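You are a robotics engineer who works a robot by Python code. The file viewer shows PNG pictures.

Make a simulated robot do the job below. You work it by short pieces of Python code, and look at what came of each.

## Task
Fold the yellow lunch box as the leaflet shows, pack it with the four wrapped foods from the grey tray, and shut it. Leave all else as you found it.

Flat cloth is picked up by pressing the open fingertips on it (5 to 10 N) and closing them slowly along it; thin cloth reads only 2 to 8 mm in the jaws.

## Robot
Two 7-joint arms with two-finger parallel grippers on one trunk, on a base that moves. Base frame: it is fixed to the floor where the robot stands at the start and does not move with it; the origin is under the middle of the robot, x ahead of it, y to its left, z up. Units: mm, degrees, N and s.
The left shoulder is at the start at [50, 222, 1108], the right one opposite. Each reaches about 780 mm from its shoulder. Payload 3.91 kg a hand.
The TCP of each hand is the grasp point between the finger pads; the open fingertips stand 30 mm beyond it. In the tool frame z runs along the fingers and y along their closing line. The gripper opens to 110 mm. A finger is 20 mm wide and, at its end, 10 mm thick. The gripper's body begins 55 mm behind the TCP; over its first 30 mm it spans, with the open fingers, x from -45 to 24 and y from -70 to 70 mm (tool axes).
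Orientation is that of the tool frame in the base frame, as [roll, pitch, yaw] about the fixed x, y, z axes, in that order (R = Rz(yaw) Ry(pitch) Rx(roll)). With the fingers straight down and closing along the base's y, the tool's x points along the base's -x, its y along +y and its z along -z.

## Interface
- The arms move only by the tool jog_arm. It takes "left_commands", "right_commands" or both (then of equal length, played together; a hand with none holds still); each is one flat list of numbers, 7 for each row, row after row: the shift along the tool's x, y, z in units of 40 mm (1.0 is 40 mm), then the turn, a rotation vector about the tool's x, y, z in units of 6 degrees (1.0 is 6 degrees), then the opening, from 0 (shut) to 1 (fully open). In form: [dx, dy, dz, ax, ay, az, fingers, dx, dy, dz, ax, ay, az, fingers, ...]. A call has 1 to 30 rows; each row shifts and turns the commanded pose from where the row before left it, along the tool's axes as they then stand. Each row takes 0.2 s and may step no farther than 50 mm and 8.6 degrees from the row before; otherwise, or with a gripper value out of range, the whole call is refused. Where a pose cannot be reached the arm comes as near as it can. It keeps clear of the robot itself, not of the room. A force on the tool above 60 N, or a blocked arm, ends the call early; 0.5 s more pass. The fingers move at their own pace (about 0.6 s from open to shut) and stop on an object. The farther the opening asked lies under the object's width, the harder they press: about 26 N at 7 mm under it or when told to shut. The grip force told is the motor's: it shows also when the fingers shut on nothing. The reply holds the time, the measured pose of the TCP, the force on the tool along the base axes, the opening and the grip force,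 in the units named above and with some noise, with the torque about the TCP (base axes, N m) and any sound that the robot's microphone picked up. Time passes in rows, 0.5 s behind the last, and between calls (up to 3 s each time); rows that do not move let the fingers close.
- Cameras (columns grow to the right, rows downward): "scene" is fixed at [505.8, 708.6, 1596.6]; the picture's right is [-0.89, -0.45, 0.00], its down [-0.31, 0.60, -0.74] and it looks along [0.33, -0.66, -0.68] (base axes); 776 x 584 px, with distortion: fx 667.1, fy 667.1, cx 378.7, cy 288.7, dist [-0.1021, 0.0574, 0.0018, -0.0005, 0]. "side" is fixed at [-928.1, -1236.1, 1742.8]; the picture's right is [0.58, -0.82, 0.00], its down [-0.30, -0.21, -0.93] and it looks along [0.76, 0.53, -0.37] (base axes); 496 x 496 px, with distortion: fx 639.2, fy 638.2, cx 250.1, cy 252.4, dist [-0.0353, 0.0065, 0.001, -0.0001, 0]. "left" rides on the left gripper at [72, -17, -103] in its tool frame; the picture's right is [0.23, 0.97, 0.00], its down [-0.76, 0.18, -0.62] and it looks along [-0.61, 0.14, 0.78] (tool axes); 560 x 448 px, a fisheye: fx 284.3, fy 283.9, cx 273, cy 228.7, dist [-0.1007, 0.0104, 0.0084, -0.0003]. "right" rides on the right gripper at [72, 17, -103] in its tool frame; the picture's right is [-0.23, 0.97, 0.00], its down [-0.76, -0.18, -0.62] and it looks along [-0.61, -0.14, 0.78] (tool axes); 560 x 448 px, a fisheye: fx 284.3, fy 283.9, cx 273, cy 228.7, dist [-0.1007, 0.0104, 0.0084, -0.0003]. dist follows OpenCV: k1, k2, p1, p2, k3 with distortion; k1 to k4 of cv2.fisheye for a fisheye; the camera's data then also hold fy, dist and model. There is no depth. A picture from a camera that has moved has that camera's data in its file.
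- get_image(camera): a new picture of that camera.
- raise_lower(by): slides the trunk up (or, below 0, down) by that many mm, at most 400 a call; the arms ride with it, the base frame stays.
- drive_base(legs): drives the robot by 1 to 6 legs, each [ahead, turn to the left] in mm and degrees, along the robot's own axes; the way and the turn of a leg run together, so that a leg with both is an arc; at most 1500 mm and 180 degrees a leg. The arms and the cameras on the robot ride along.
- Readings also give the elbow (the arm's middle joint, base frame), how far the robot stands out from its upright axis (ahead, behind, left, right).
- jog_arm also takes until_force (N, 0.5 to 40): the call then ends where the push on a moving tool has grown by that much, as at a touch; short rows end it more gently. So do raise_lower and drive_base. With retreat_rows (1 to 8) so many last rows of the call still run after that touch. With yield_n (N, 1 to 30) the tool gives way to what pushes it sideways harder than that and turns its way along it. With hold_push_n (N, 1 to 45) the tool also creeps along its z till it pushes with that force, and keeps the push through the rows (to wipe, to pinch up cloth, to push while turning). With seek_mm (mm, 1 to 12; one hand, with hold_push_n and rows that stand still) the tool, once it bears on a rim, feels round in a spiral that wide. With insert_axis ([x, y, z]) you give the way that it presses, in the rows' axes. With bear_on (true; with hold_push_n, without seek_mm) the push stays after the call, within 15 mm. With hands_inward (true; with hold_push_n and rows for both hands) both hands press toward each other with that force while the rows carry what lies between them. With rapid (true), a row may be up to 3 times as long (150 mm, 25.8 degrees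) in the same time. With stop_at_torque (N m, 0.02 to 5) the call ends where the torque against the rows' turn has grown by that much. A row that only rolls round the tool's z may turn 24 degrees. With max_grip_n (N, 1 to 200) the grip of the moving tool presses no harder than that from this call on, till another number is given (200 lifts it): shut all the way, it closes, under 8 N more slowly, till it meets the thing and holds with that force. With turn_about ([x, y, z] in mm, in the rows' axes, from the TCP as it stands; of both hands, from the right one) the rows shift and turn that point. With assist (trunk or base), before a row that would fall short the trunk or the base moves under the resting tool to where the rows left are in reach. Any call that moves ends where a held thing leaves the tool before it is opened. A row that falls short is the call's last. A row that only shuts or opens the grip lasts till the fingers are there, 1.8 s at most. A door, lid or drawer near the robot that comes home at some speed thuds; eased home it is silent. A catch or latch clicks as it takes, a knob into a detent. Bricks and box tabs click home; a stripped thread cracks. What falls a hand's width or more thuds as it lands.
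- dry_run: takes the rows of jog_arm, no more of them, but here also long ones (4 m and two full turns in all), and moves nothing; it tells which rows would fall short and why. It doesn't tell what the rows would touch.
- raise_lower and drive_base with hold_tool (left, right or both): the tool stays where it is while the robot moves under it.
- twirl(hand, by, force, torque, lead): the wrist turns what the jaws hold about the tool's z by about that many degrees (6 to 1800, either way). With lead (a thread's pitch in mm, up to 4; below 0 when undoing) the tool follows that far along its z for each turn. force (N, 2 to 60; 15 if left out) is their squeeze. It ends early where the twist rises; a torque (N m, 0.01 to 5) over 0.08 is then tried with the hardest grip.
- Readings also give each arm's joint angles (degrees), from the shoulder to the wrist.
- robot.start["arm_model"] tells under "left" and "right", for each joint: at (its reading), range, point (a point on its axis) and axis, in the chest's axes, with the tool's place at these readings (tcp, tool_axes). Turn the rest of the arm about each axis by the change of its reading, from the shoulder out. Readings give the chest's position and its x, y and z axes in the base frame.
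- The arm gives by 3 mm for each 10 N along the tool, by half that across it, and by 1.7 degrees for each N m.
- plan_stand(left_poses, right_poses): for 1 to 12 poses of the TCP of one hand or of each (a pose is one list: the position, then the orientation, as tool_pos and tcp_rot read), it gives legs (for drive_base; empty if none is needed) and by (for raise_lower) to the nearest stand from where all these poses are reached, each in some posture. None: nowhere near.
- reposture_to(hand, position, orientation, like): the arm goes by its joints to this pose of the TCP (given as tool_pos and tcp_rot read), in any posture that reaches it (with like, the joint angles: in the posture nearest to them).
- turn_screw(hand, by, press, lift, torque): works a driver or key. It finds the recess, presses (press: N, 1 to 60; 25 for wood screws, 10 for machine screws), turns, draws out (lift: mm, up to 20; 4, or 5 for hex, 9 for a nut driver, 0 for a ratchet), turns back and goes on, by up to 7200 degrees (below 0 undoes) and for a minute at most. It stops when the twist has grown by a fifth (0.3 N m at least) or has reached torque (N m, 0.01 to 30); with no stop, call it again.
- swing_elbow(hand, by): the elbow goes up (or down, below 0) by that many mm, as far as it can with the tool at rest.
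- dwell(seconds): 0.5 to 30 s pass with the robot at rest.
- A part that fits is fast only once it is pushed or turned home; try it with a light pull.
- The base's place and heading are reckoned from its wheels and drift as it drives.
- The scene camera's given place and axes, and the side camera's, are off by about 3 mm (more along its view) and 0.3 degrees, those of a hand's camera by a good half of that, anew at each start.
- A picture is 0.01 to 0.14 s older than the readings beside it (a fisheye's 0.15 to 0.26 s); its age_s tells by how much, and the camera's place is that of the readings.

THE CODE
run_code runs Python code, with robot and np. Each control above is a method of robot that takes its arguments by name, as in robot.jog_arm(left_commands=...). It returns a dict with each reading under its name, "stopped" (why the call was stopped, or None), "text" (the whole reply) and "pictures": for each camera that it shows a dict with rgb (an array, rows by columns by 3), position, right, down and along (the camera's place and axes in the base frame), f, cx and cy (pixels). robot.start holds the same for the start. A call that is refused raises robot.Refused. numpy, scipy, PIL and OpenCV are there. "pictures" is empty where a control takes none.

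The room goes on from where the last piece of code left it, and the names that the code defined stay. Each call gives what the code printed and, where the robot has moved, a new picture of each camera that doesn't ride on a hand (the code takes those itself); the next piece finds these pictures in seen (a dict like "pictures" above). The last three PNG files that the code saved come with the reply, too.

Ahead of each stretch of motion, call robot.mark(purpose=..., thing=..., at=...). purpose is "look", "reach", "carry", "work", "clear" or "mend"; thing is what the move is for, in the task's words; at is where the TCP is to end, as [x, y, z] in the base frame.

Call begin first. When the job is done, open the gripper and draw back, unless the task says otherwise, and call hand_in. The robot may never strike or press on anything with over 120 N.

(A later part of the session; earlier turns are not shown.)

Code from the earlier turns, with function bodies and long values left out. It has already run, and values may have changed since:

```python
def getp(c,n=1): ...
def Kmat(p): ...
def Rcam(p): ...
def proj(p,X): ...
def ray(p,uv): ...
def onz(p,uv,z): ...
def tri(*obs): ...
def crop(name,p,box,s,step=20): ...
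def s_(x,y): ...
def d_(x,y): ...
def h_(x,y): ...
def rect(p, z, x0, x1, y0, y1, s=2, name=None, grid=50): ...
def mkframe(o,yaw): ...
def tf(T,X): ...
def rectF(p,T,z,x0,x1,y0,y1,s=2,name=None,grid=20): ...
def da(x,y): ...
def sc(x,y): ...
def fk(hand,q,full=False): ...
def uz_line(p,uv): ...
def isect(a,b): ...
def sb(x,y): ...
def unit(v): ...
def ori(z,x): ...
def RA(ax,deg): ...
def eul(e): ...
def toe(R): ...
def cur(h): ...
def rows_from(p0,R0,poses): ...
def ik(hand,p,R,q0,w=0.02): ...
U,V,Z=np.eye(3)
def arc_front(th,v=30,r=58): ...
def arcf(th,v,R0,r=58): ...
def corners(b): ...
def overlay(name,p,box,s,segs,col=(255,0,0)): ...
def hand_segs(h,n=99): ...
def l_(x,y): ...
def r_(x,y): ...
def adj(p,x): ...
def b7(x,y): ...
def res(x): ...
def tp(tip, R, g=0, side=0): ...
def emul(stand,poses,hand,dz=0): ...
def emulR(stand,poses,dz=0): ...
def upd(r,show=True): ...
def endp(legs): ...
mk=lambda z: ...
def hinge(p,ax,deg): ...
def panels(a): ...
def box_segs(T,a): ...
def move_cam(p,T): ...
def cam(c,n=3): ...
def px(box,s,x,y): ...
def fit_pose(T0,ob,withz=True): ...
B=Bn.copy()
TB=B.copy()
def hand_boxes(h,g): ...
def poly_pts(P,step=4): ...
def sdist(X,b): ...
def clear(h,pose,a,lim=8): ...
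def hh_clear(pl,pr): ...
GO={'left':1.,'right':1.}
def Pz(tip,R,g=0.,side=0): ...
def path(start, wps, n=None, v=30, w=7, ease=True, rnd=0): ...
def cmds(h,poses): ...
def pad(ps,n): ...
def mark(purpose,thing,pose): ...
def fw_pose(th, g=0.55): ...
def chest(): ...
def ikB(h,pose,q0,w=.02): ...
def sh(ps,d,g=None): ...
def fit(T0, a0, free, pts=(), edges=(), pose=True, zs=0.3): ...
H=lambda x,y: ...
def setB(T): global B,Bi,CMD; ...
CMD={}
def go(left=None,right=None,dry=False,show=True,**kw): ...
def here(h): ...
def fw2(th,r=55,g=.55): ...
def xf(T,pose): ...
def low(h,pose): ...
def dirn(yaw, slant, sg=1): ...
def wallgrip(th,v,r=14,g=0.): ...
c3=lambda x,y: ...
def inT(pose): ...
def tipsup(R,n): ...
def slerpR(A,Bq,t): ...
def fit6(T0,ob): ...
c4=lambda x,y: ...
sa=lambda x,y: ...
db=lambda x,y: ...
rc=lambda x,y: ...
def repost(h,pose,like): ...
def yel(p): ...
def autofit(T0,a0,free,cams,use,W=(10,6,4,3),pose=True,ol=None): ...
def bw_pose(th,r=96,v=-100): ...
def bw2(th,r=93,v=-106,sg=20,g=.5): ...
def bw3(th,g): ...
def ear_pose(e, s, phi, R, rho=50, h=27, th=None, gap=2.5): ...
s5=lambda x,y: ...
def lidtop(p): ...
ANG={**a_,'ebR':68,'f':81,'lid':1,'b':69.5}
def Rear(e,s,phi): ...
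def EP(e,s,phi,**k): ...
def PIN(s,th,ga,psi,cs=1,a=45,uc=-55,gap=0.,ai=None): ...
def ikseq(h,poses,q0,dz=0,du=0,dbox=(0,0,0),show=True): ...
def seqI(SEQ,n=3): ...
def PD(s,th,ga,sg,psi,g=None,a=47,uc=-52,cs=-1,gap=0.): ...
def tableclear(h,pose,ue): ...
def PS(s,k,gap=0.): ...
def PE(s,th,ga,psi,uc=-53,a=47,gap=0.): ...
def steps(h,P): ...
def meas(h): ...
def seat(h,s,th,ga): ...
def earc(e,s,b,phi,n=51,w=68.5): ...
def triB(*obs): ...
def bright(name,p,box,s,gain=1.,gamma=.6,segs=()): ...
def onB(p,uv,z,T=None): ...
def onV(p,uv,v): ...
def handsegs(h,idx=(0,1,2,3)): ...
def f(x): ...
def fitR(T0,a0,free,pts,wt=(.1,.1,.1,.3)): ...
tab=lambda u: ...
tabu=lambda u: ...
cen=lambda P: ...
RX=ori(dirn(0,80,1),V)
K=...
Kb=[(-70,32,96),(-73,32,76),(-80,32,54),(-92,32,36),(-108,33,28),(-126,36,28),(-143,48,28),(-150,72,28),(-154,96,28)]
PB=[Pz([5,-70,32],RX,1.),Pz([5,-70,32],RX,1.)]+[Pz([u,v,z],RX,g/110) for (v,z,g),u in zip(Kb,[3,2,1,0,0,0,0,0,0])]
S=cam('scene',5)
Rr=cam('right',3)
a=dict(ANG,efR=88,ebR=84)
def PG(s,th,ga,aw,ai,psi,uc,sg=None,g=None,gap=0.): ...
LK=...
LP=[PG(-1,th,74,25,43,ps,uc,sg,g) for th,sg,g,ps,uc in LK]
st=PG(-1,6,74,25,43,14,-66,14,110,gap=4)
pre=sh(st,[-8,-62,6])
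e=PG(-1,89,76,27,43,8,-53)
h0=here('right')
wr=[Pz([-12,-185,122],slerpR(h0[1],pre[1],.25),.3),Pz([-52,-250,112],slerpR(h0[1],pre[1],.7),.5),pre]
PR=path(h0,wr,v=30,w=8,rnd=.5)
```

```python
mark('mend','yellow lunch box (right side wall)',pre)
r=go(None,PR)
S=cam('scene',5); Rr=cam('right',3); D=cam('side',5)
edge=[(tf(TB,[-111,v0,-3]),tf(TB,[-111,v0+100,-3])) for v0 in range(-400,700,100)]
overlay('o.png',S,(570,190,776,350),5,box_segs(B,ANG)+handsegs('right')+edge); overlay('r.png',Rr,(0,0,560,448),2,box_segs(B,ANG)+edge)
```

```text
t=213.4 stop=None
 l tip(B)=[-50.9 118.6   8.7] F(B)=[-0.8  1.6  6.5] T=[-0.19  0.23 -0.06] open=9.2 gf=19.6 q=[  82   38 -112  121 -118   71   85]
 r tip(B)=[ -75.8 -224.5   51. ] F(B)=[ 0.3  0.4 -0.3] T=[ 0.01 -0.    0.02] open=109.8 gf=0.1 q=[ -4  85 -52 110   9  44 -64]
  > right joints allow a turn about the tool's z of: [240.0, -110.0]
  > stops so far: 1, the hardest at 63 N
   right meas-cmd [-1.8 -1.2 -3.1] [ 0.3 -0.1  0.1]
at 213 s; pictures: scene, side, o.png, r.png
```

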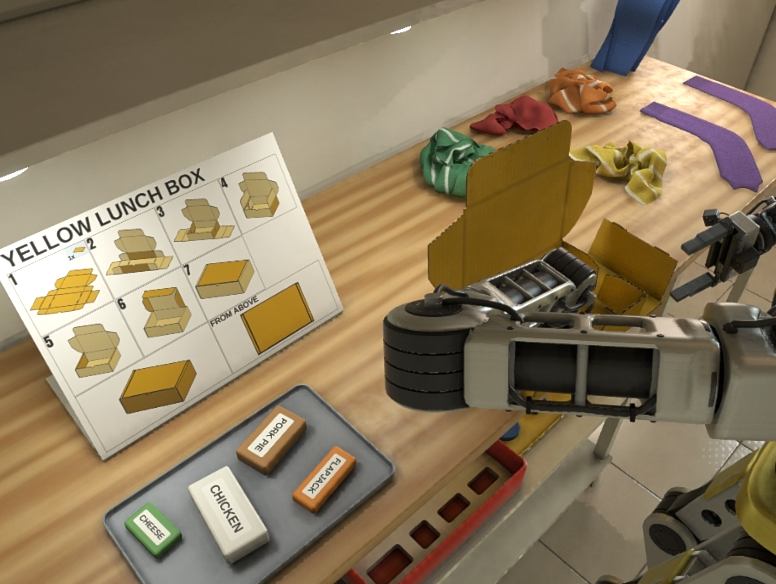

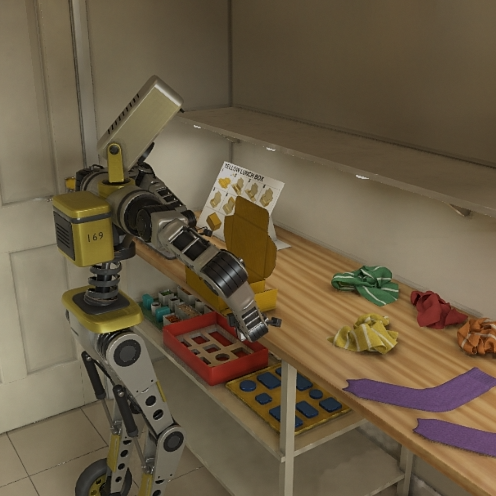

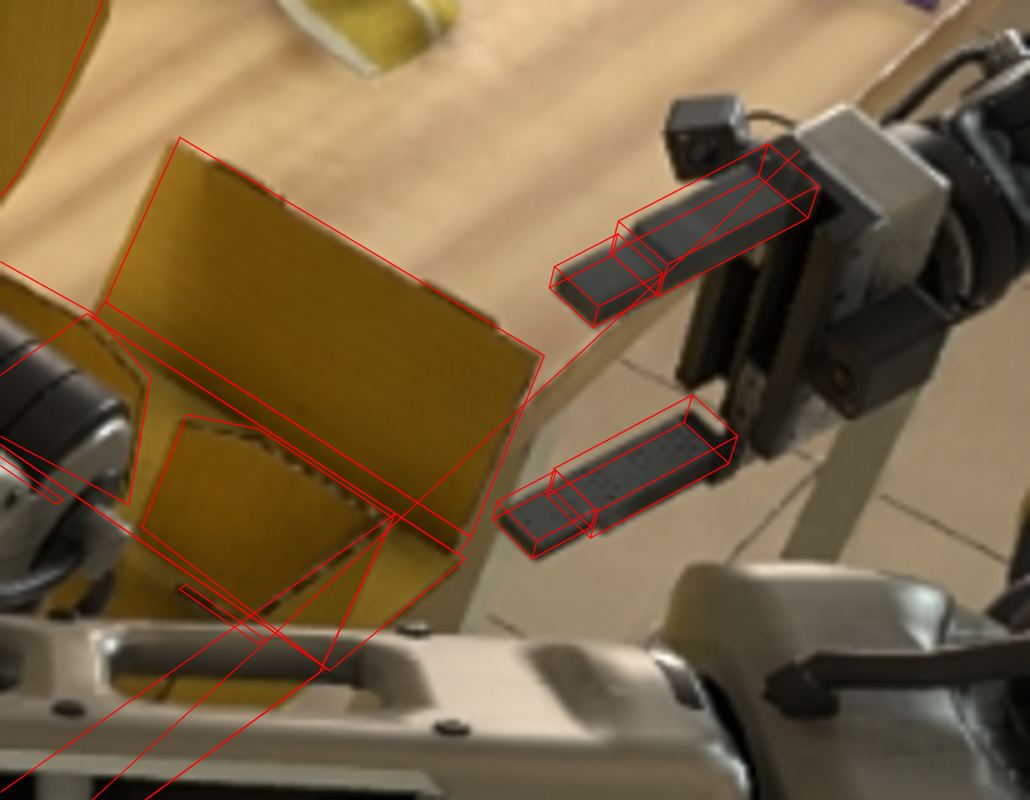

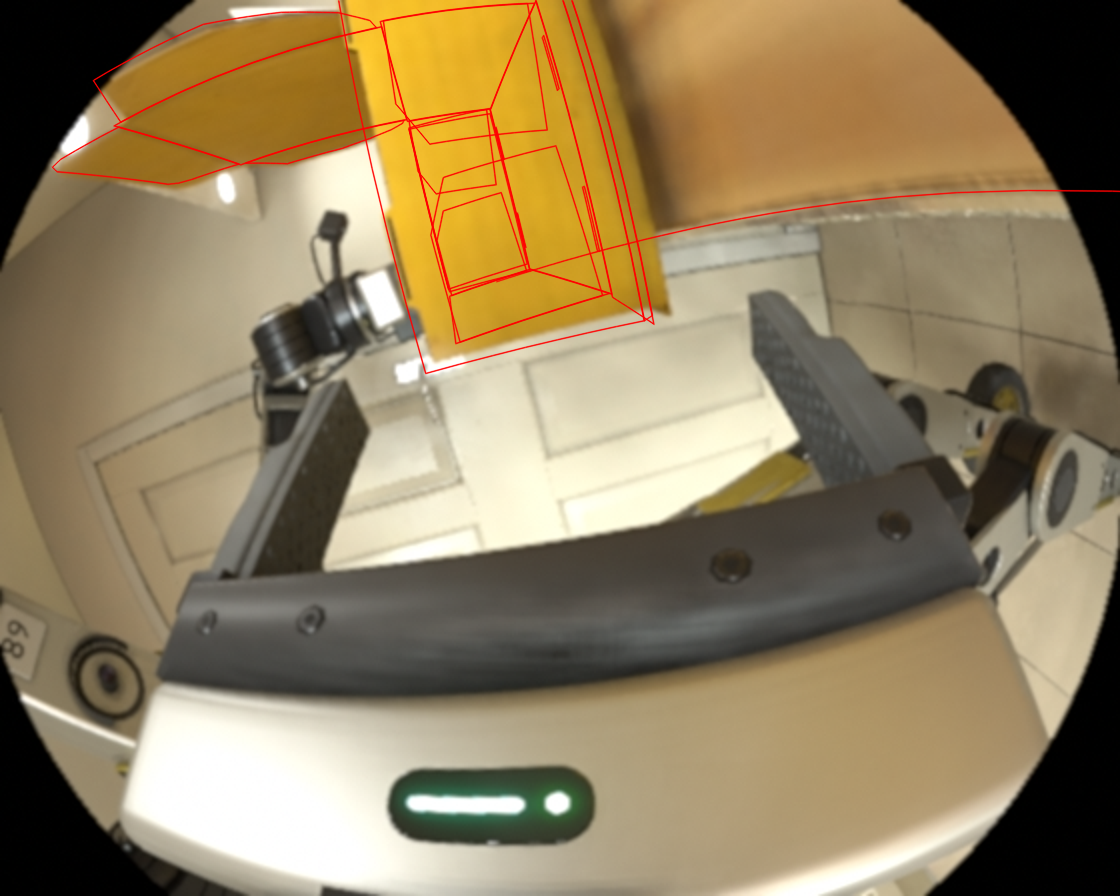

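```python
off=np.array([1.5,0,-4.])
st2=sh(st,off)
PR=path(here('right'),[sh(st2,[-3,-40,0]),st2],v=20,rnd=.3)+[sh(p,off*w) for p,w in zip(LP[1:5],(.9,.8,.6,.5))]
print([tableclear('right',p,-52) for p in PR],steps('right',PR))
mark('mend','yellow lunch box (right side wall)',PR[-1])
r=go(None,PR)
S=cam('scene',5); Rr=cam('right',3); D=cam('side',5)
a=dict(ANG,sR=54)
overlay('o.png',S,(540,170,756,340),5,box_segs(B,a)+handsegs('right')); overlay('r.png',Rr,(0,0,560,448),2,box_segs(B,a))
```

```text
[(10, 'tip+'), (6, 'tip+'), (4, 'tip+'), (3, 'tip+'), (3, 'tip+'), (2, 'tip+'), (11, 'tip+'), (21, 'tip+'), (29, 'tip+')] [(10, np.float64(0.0)), (18, np.float64(0.0)), (18, np.float64(0.0)), (13, np.float64(0.0)), (6, np.float64(0.0)), (17, np.float64(0.0)), (11, np.float64(1.4)), (14, np.float64(3.2)), (14, np.float64(4.1))]
t=215.6 stop=None
 l tip(B)=[-48.8 118.6   7.5] F(B)=[0.4 2.9 6.9] T=[-0.42  0.03  0.29] open=9.3 gf=20.1 q=[  82   38 -111  121 -118   70   85]
 r tip(B)=[ -58.2 -135.8   84.2] F(B)=[-1.1 -2.1 -2.1] T=[-0.16  0.07  0.03] open=109.8 gf=0.1 q=[ 19  80 -62 125 -23  20 -26]
  > right joints allow a turn about the tool's z of: [240.0, -180.0]
  > stops so far: 1, the hardest at 63 N
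   right meas-cmd [-1.8 -1.6 -0.7] [0.1 0.1 0.3]
at 216 s; pictures: scene, side, o.png, r.png
```

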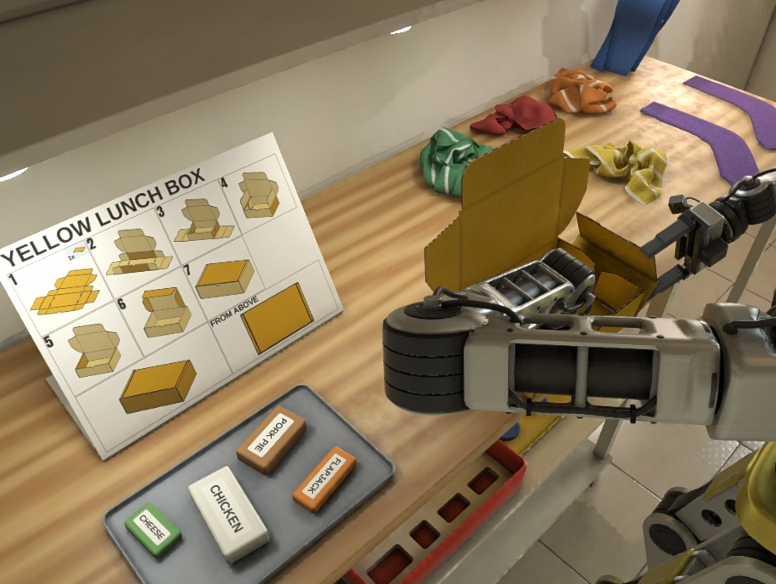

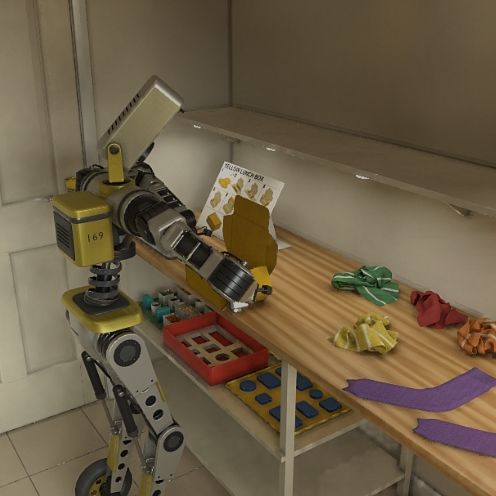

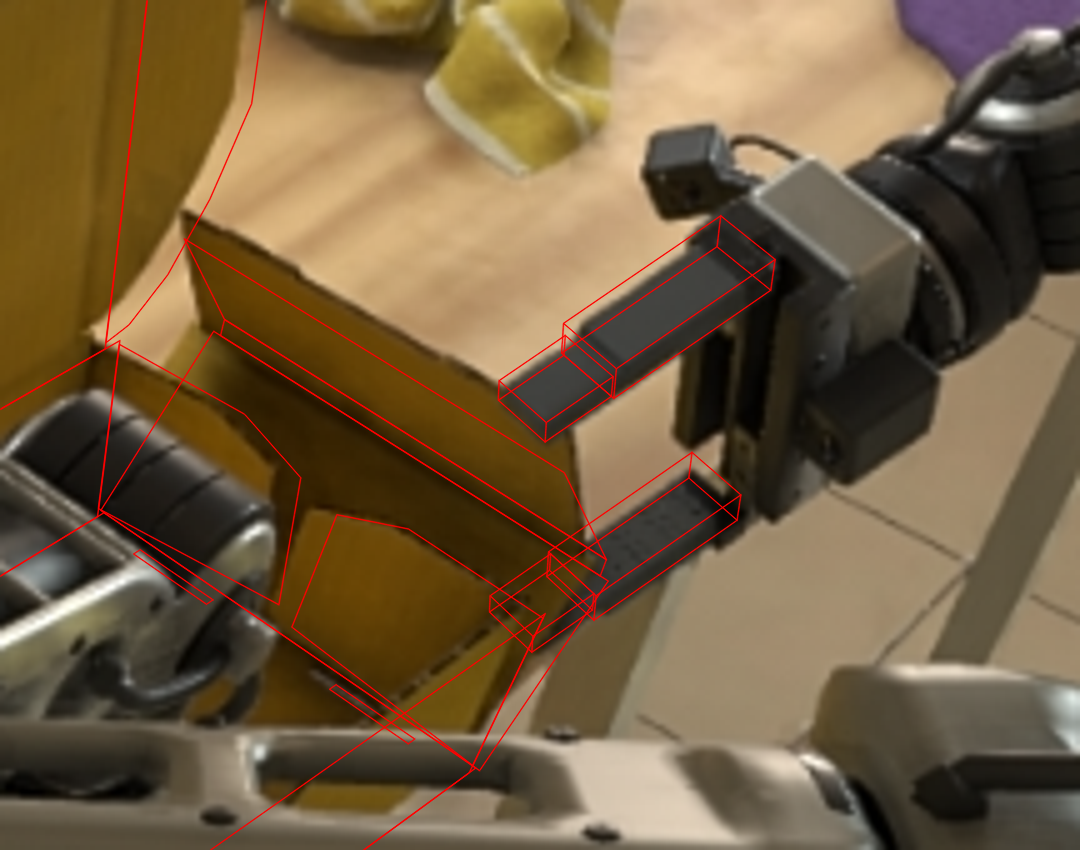

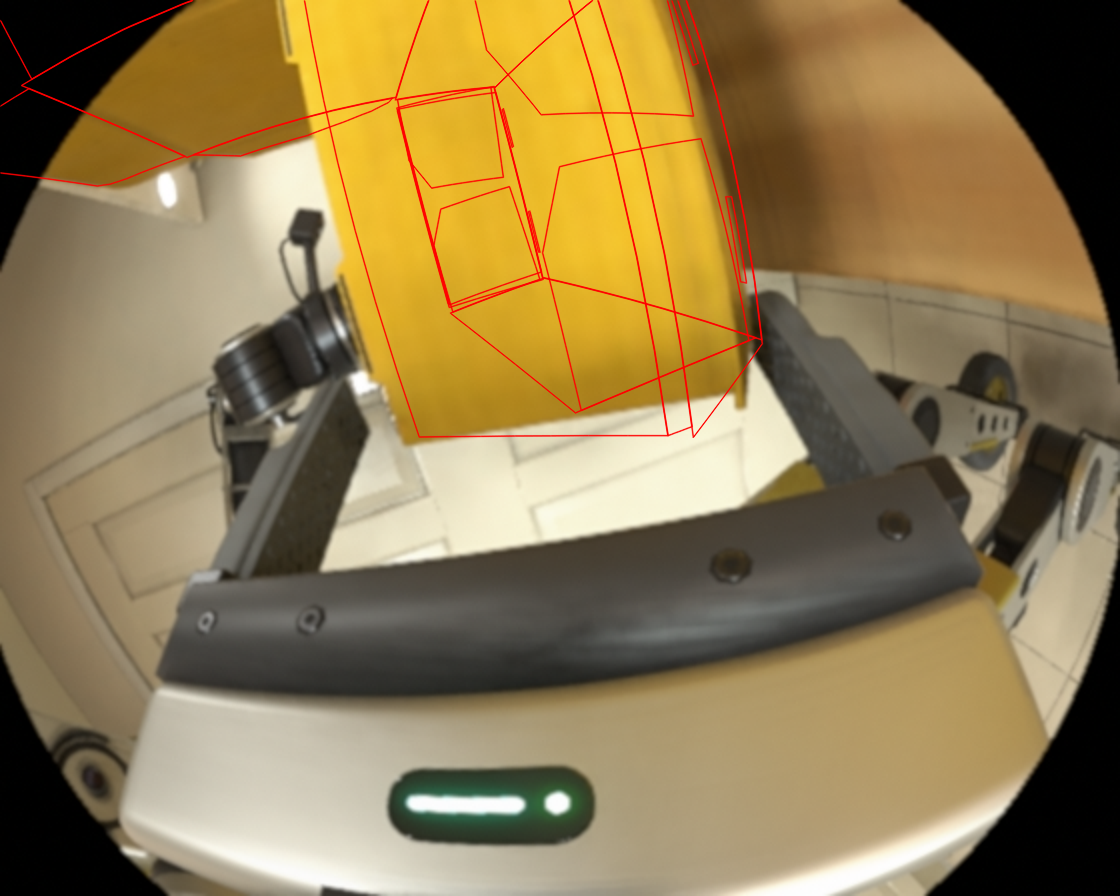

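```python
L=cam('left',3)
bs=(540,170)
pts=[(S,'iR',2,px(bs,5,183,210)),(S,'b',3,px(bs,5,90,338)),(S,None,[-26,-117,0],px(bs,5,315,674)),(S,'efR',2,px(bs,5,308,512)),(S,'sR',2,px(bs,5,193,328)),
 (Rr,'iR',3,H(405,443)),(Rr,'iR',tabu(-26),H(340,272)),(Rr,'iR',tabu(26),H(288,62)),(Rr,'sR',3,H(738,407))]
T1,A1=fitR(B,dict(ANG,sR=42),['sR','iR'],pts,wt=np.array([.15,.15,.3,.1]))
overlay('o.png',S,(420,110,756,340),3,box_segs(T1,A1)); overlay('r.png',Rr,(0,0,560,448),2,box_segs(T1,A1)); overlay('l.png',L,(280,60,560,400),3,box_segs(T1,A1))
p,R=cur('right'); c=tf(np.linalg.inv(T1),p+R@[-10,55,30]); c2=tf(np.linalg.inv(T1),p+R@[-10,-55,30]); print(c,c2)
for q in(c,c2): print(np.hypot(q[1]+123.5,q[2]+1.5),np.degrees(np.arctan2(q[2]+1.5,-q[1]-123.5)))
```

```text
dx,dy,yaw,roll [0.95 1.38 3.08 0.19] {'sR': 44.8, 'iR': 68.5} [ 4.1 -2.4  0.1 -0.6  0.1 -0.3  1.6 -2.  -0.4  0.1  3.1  1.4 -1.  -4.6  3.1  7.  -0.8 -1.2]
[ -77.22 -152.08   31.53] [ -75.1  -111.52  133.76]
43.6794535555502 49.132553153726526
135.78922289713083 95.05997432518485
at 216 s; pictures: o.png, r.png, l.png
```

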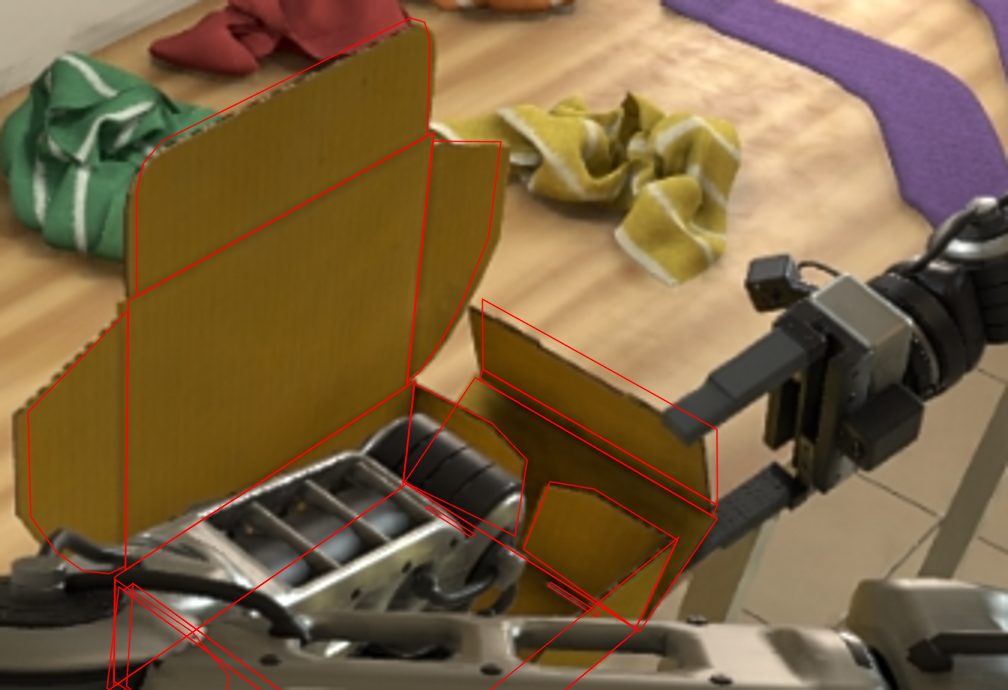

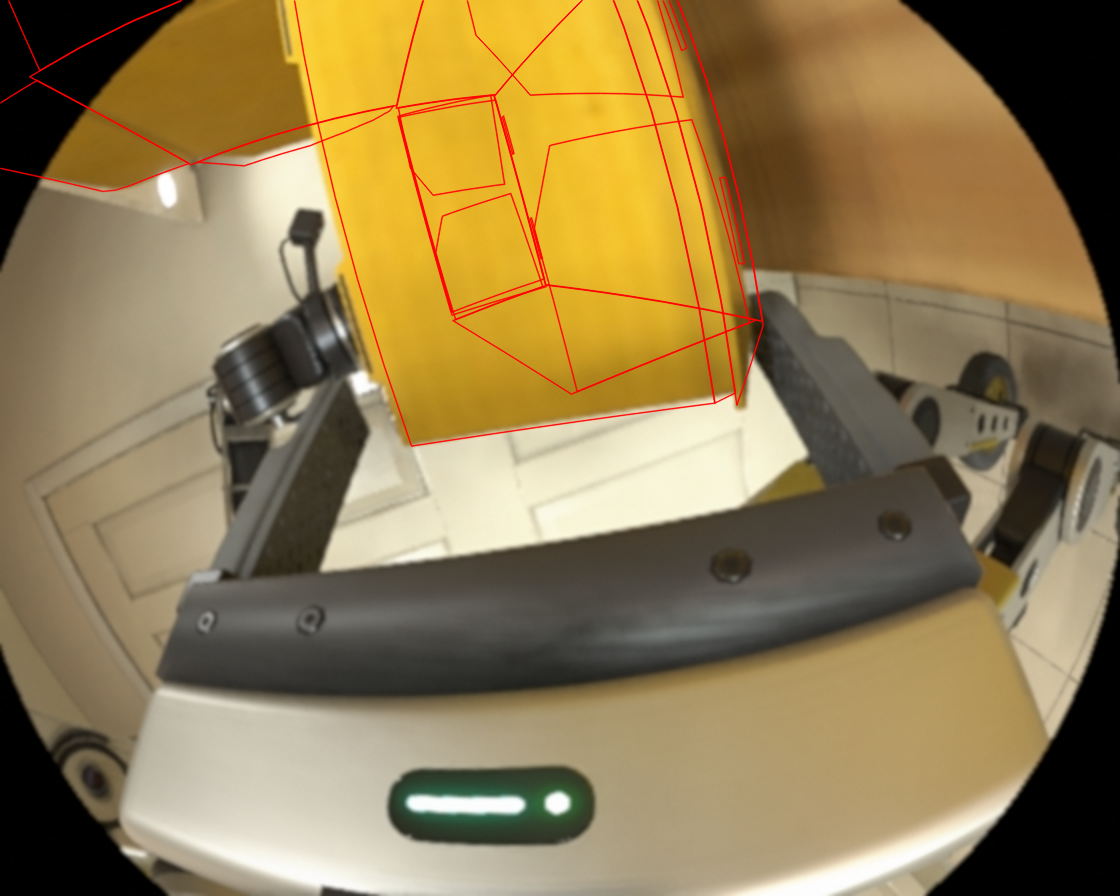

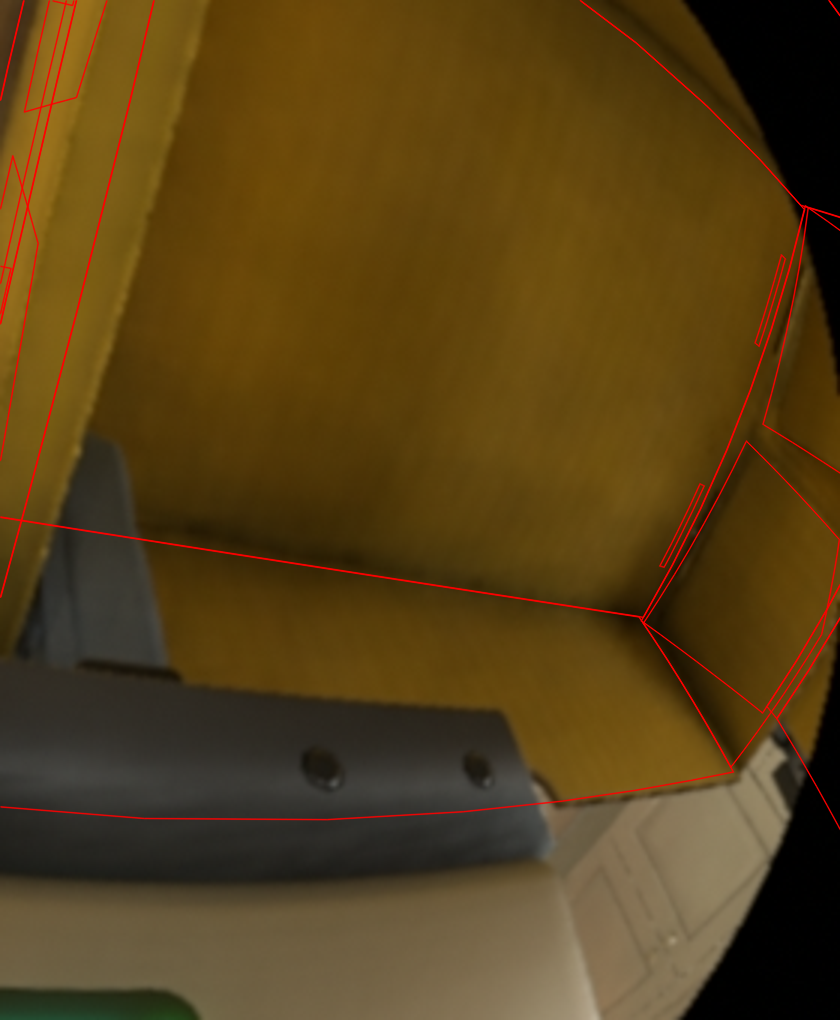

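```python
LK2=[(64,26,104,10,-54),(74,31,92,9,-52),(82,37,80,8,-51),(88,43,70,7,-50)]
PR=[sh(PG(-1,th,74,25,43,ps,uc,sg,g,gap=-2),[0,0,-1]) for th,sg,g,ps,uc in LK2]+[sh(PG(-1,89.5,82,28,43,7,-50,gap=-2),[0,0,-1])]
print(steps('right',PR),[round(p[2]*110) for p in PR])
mark('work','yellow lunch box (right side wall)',PR[-1])
r=go(None,PR,until_force=12)
S=cam('scene',5); Rr=cam('right',3); L=cam('left',3)
a=dict(ANG,sR=88,iR=80); Ty=B@hinge([-50,120,0],Z,2)
overlay('o.png',S,(520,160,736,340),5,box_segs(Ty,a)+handsegs('right')); overlay('r.png',Rr,(0,0,560,448),2,box_segs(Ty,a)); overlay('l.png',L,(280,60,560,400),3,box_segs(Ty,a))
```

```text
[(14, np.float64(4.1)), (11, np.float64(5.1)), (10, np.float64(6.1)), (8, np.float64(6.1)), (7, np.float64(6.8))] [104, 92, 80, 70, 61]
t=217.9 stop=None
 l tip(B)=[-48.9 121.7   9. ] F(B)=[1.2 4.  7. ] T=[-0.14  0.19  0.22] open=9.2 gf=19.4 q=[  82   38 -112  121 -118   71   85]
 r tip(B)=[ -51.6 -102.1   62.2] F(B)=[-0.6 -4.3  0.7] T=[-0.14  0.04  0.09] open=60.7 gf=0.8 q=[  58   68  -89  133 -113   38   74]
  > right joints allow a turn about the tool's z of: [100.0, -280.0]
  > stops so far: 1, the hardest at 63 N
   right meas-cmd [-1.6 -1.1 -0.3] [-0.1 -0.1  0.2]
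at 218 s; pictures: scene, side, o.png, r.png, l.png
```

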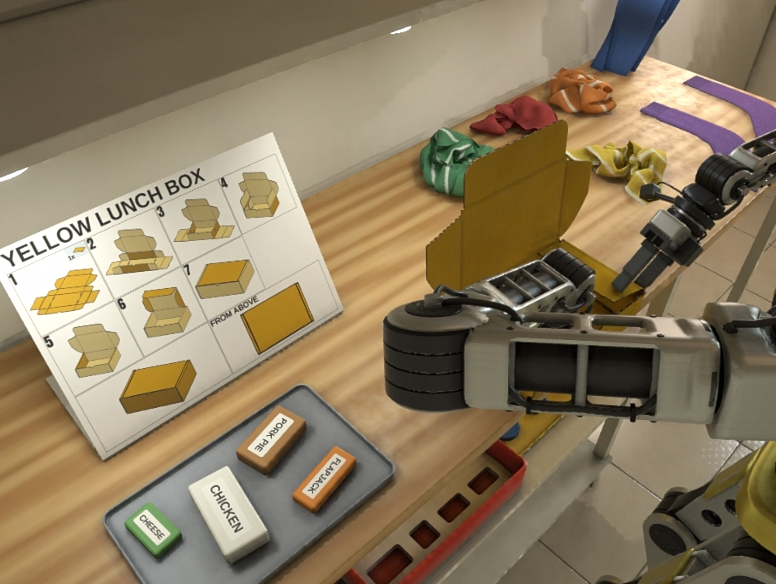

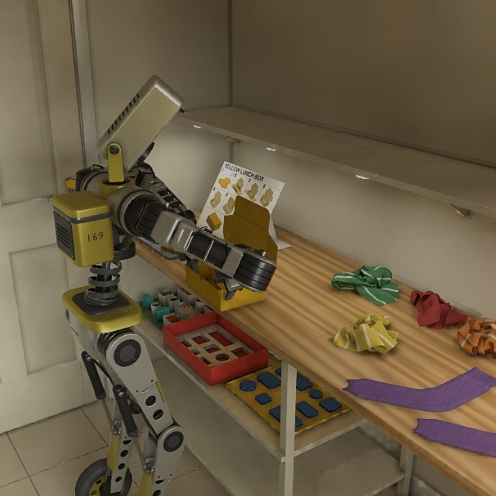

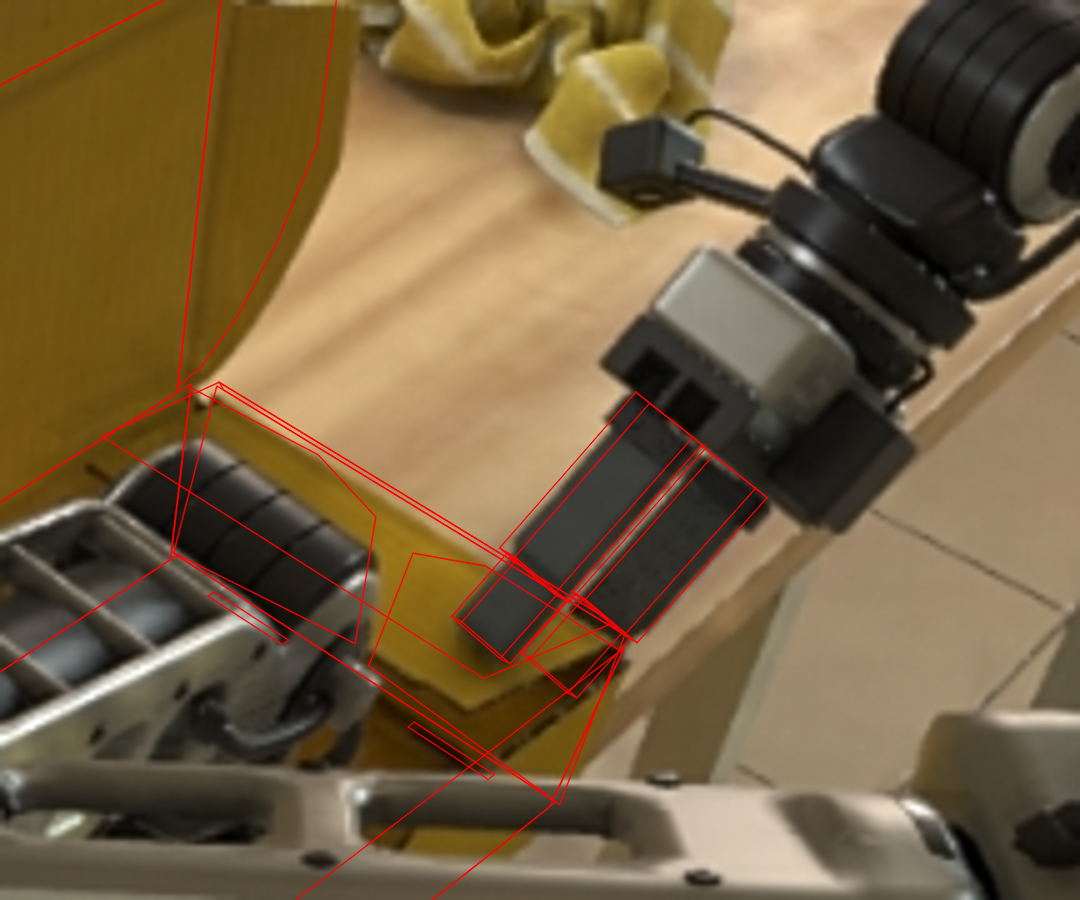

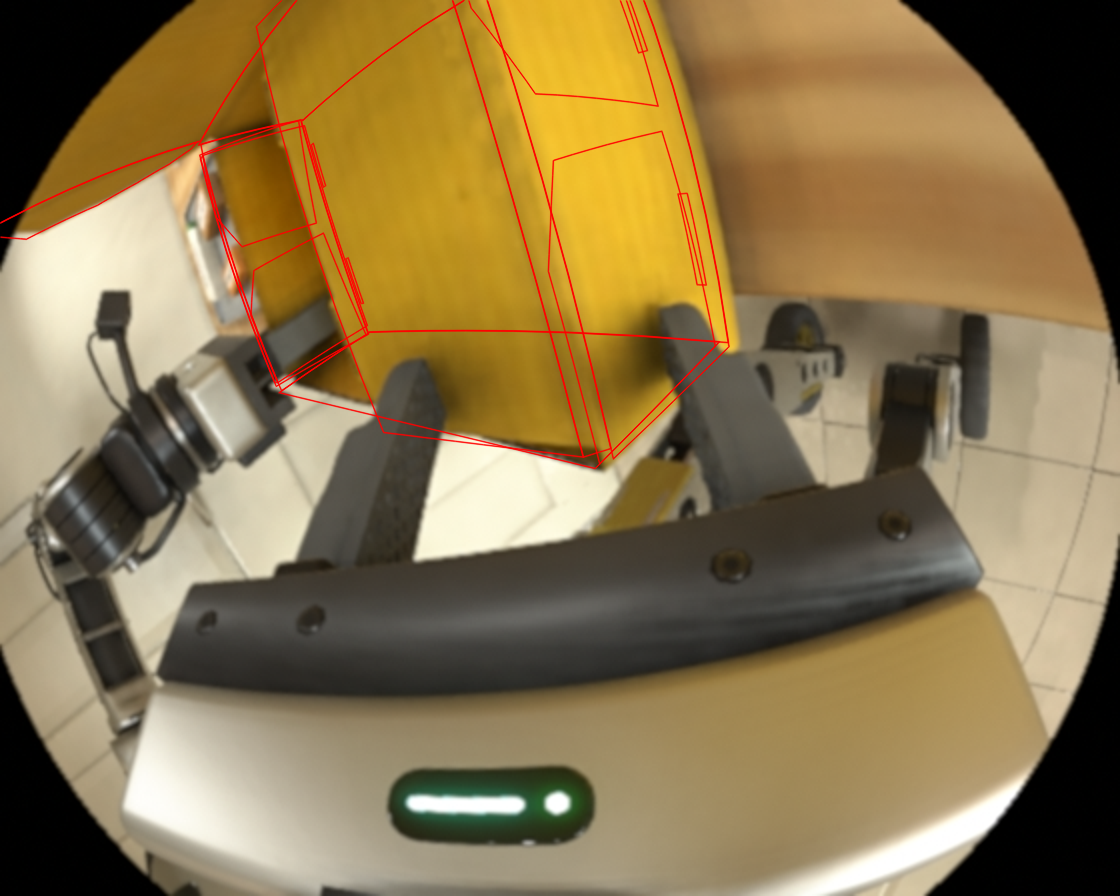

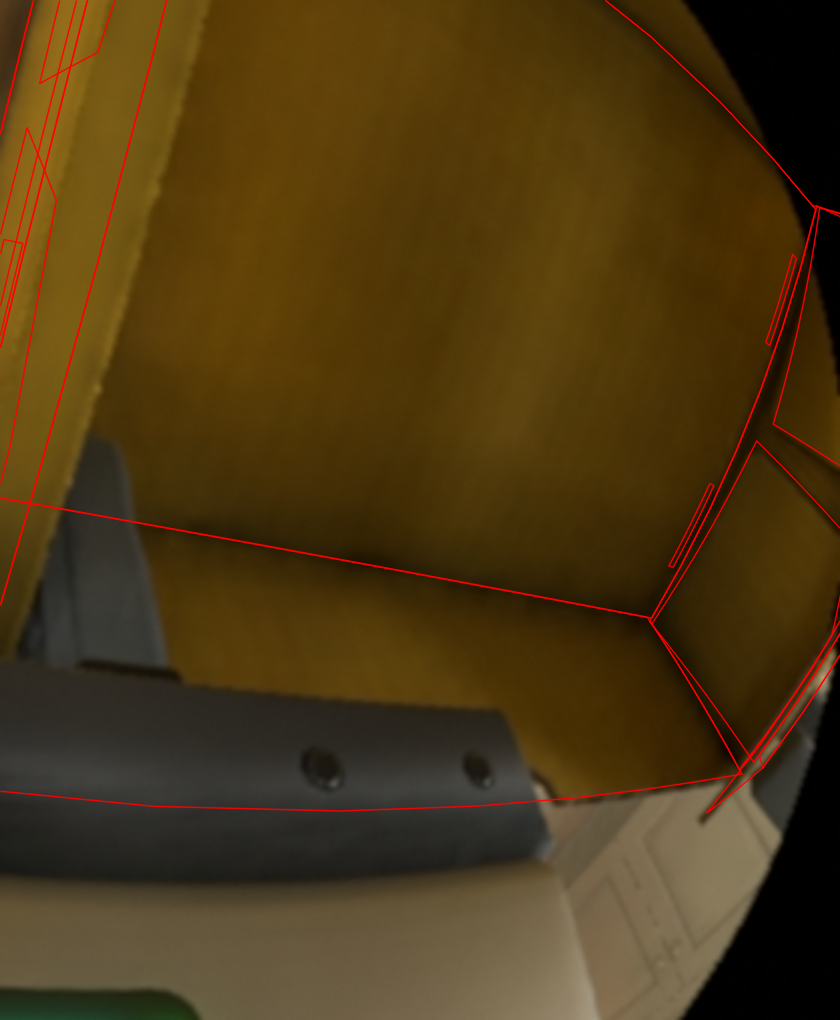

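```python
setB(B@hinge([-50,120,0],Z,2)@mkframe([0,1.5,0],0))
KS=[(94,32,6,-58,-1.5),(106,36,5.5,-57.5,-1),(118,40,5,-57,-1),(130,43,4.5,-56.5,-.5),(141,44,4,-56,-.5),(152,44,3.5,-56,-.5),(162,44,3,-56,-.5),(171,44,2.5,-56,-.5)]
PR=[PG(-1,89.5,ga,aw,44,ps,uc,gap=gp) for ga,aw,ps,uc,gp in KS]
e=PG(-1,90,180,44,44,2,-56); PR+=[(e[0],e[1],.115),(e[0],e[1],.115)]
print(steps('right',PR),[round(p[2]*110) for p in PR]); go(None,PR,dry=True)
mark('work','yellow lunch box (right inner panel)',PR[-1])
r=go(None,PR,until_force=16)
S=cam('scene',5); Rr=cam('right',3); L=cam('left',3); D=cam('side',5)
ANG.update(sR=90,iR=178,efR=90,ebR=90)
overlay('o.png',S,(520,160,736,340),5,box_segs(B,ANG)); overlay('r.png',Rr,(0,0,560,448),2,box_segs(B,ANG)); overlay('d.png',D,(175,240,305,340),8,box_segs(B,ANG))
```

```text
box in table frame [-38.14 116.8    0.  ] yaw -3.3
[(6, np.float64(5.8)), (6, np.float64(4.1)), (6, np.float64(3.4)), (5, np.float64(3.3)), (3, np.float64(4.4)), (2, np.float64(5.5)), (2, np.float64(5.0)), (1, np.float64(4.5)), (1, np.float64(5.0)), (0, np.float64(0.0))] [59, 56, 51, 46, 38, 30, 23, 16, 13, 13]
10 rows: every row is in reach
t=219.9 stop=stopped in row 7 (right hand): the force on the tool changed by as much as was asked; the commanded pose now lies on the row's line, as far along as the tool got
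 l tip(B)=[-48.4 120.7   7.6] F(B)=[-0.1  4.   0.7] T=[-0.1   0.03  0.  ] open=9.2 gf=18.4 q=[  82   38 -112  121 -118   71   85]
 r tip(B)=[ -56.7 -111.8   34. ] F(B)=[-0.6 -3.3 -0.5] T=[-0.13  0.04 -0.02] open=23.7 gf=4.2 q=[  66   53  -92  129 -117   66   83]
  > right joints allow a turn about the tool's z of: [130.0, -280.0]
  > stops so far: 1, the hardest at 63 N
  > stopped in row 7 (right hand): the force on the tool changed by as much as was asked; the commanded pose now lies on the row's line, as far along as the tool got
   right meas-cmd [0. 0. 0.] [0. 0. 0.]
at 220 s; pictures: scene, side, o.png, r.png, d.png
```

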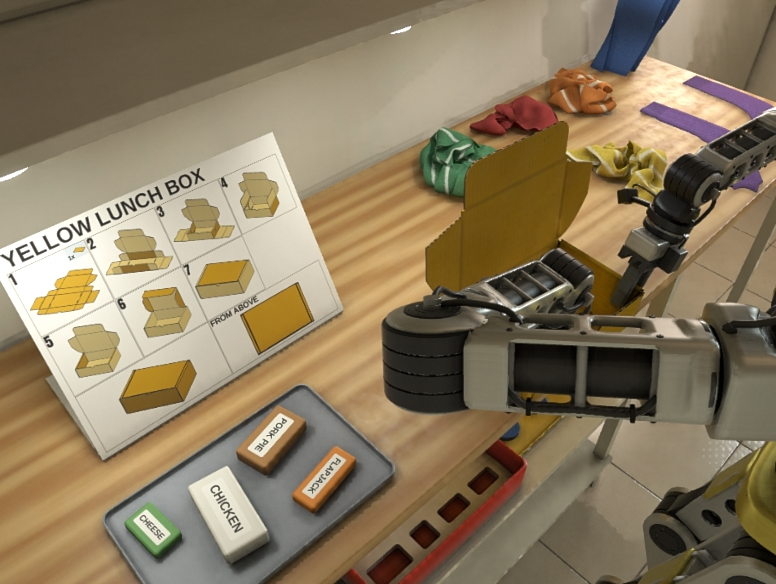

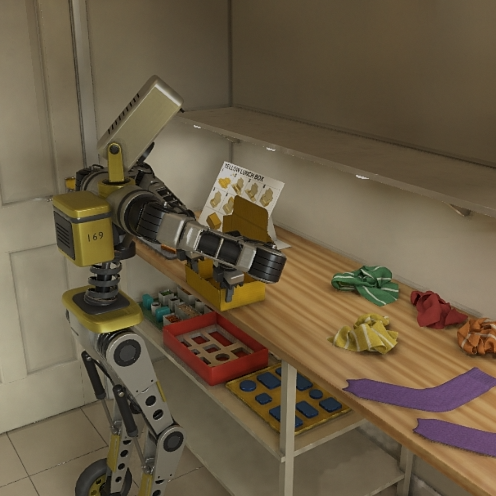

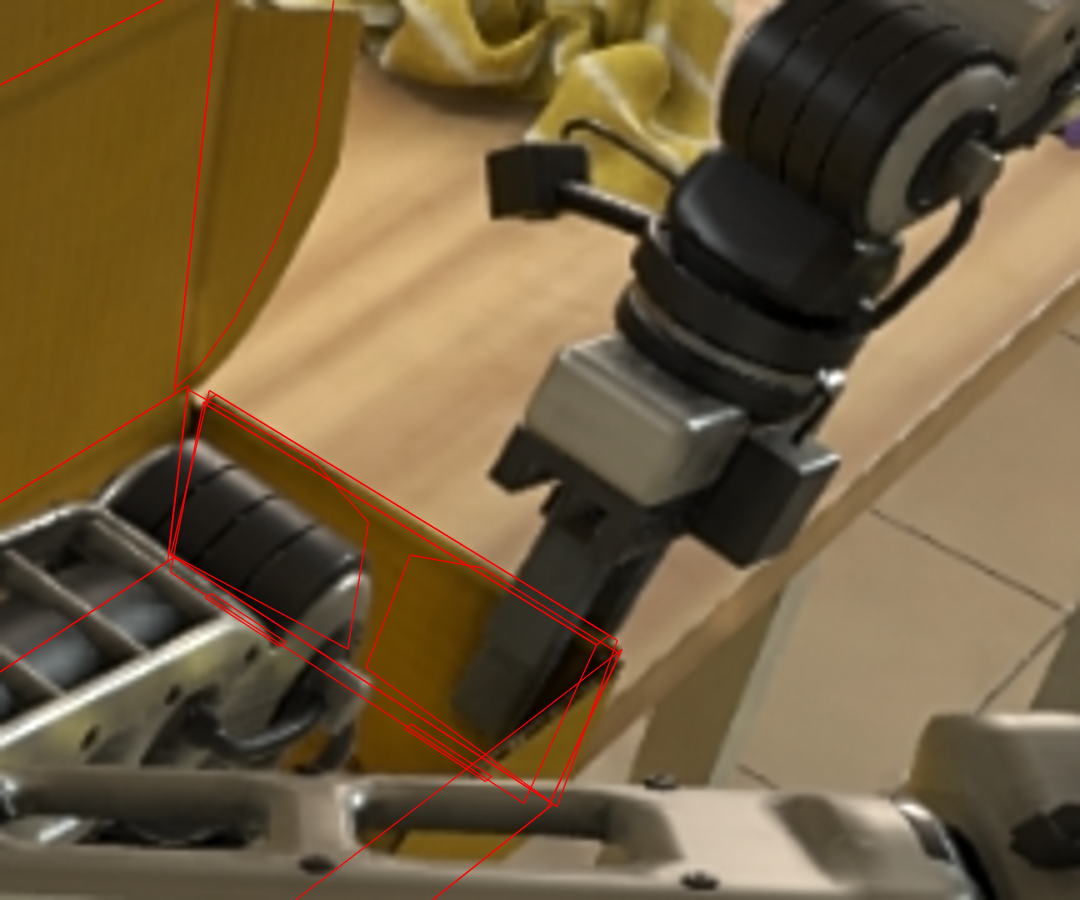

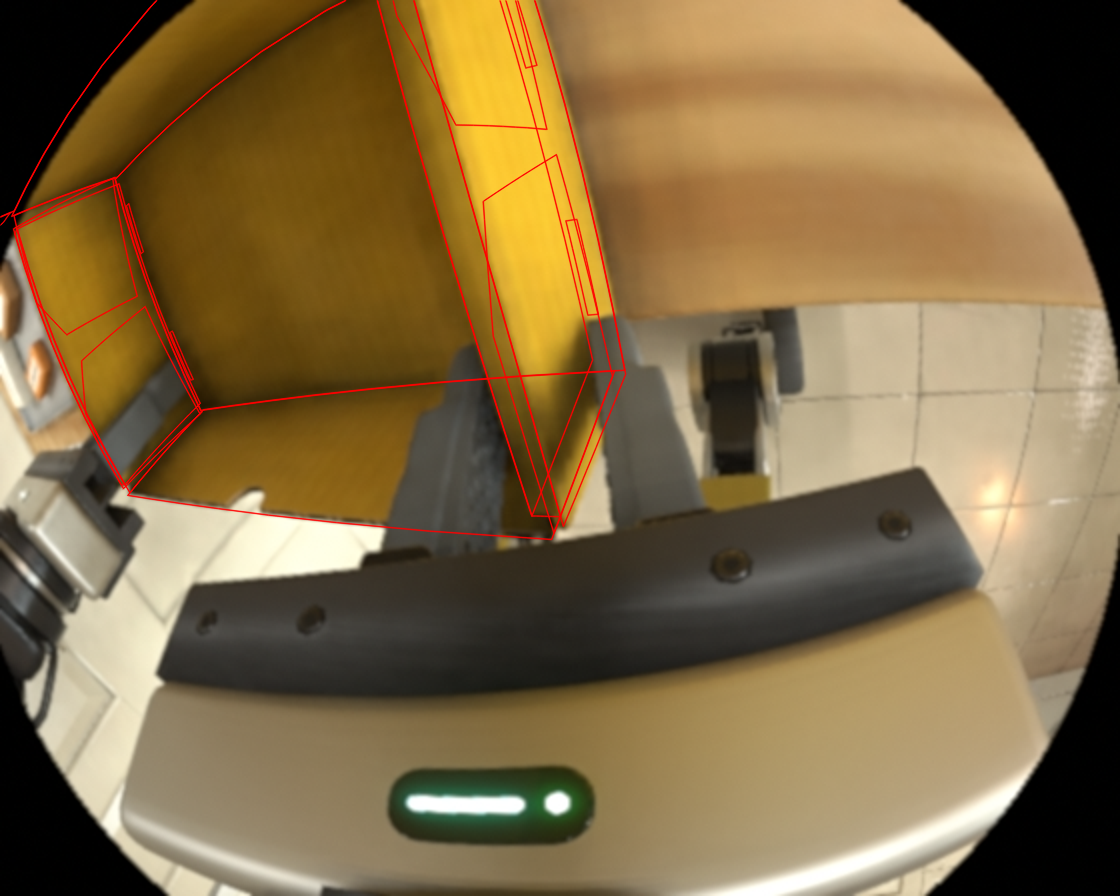

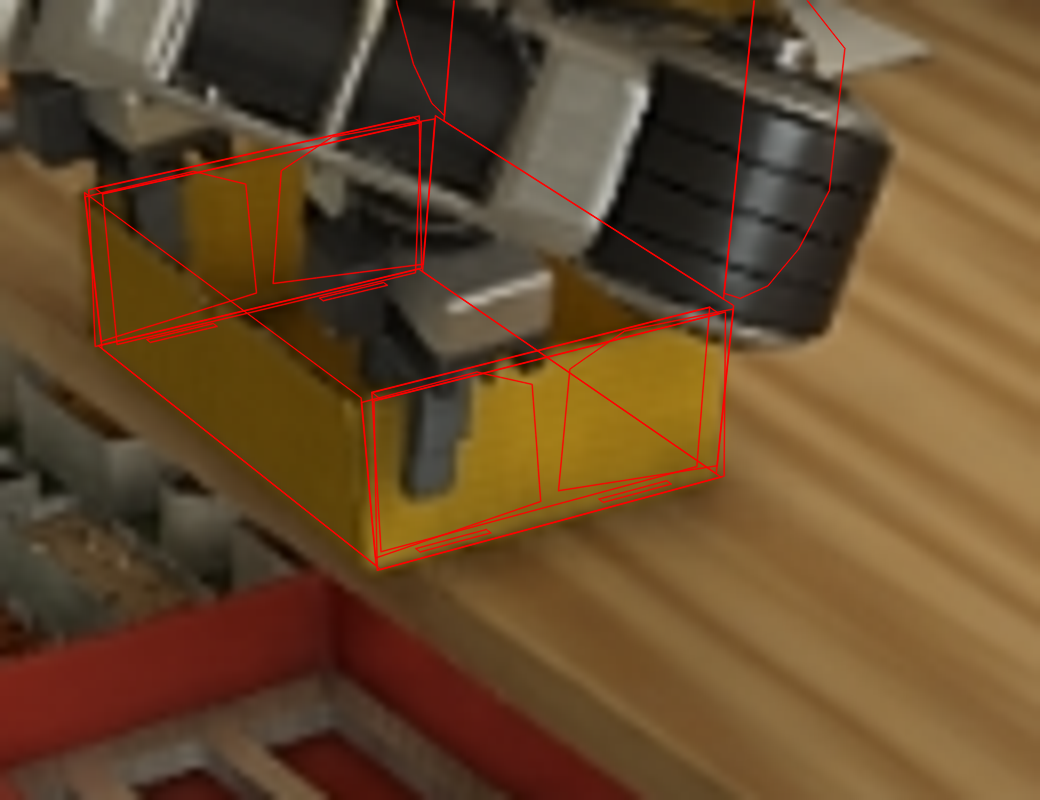

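```python
CMD['left']=cur('left'); GO['right']=23.7/110
S=cam('scene',10); L=cam('left',10)
a=dict(ANG,iR=158)
bright('o.png',S,(545,225,665,325),9,2.2,.8); bright('l.png',L,(400,90,560,350),5,2.2,.8); bright('l2.png',L,(400,90,560,350),5,2.2,.8,box_segs(B,a))
seat('right',-1,90,158); print(np.degrees(np.arcsin(-meas('right')[1][2,2])))
```

```text
1 -10 [ -66.7 -123.    29.9] inner rho 37.0 off -21.8 | wall a 41.1 off -0.5
1 10 [ -46.8 -123.4   31.3] inner rho 35.6 off -21.6 | wall a 39.7 off -0.1
-1 -10 [ -66.7 -100.3   36.8] inner rho 39.0 off 1.8 | wall a 34.2 off -23.2
-1 10 [ -46.8 -100.7   38.2] inner rho 37.6 off 2.0 | wall a 32.8 off -22.8
72.45201019596752
at 220 s; pictures: o.png, l.png, l2.png
```

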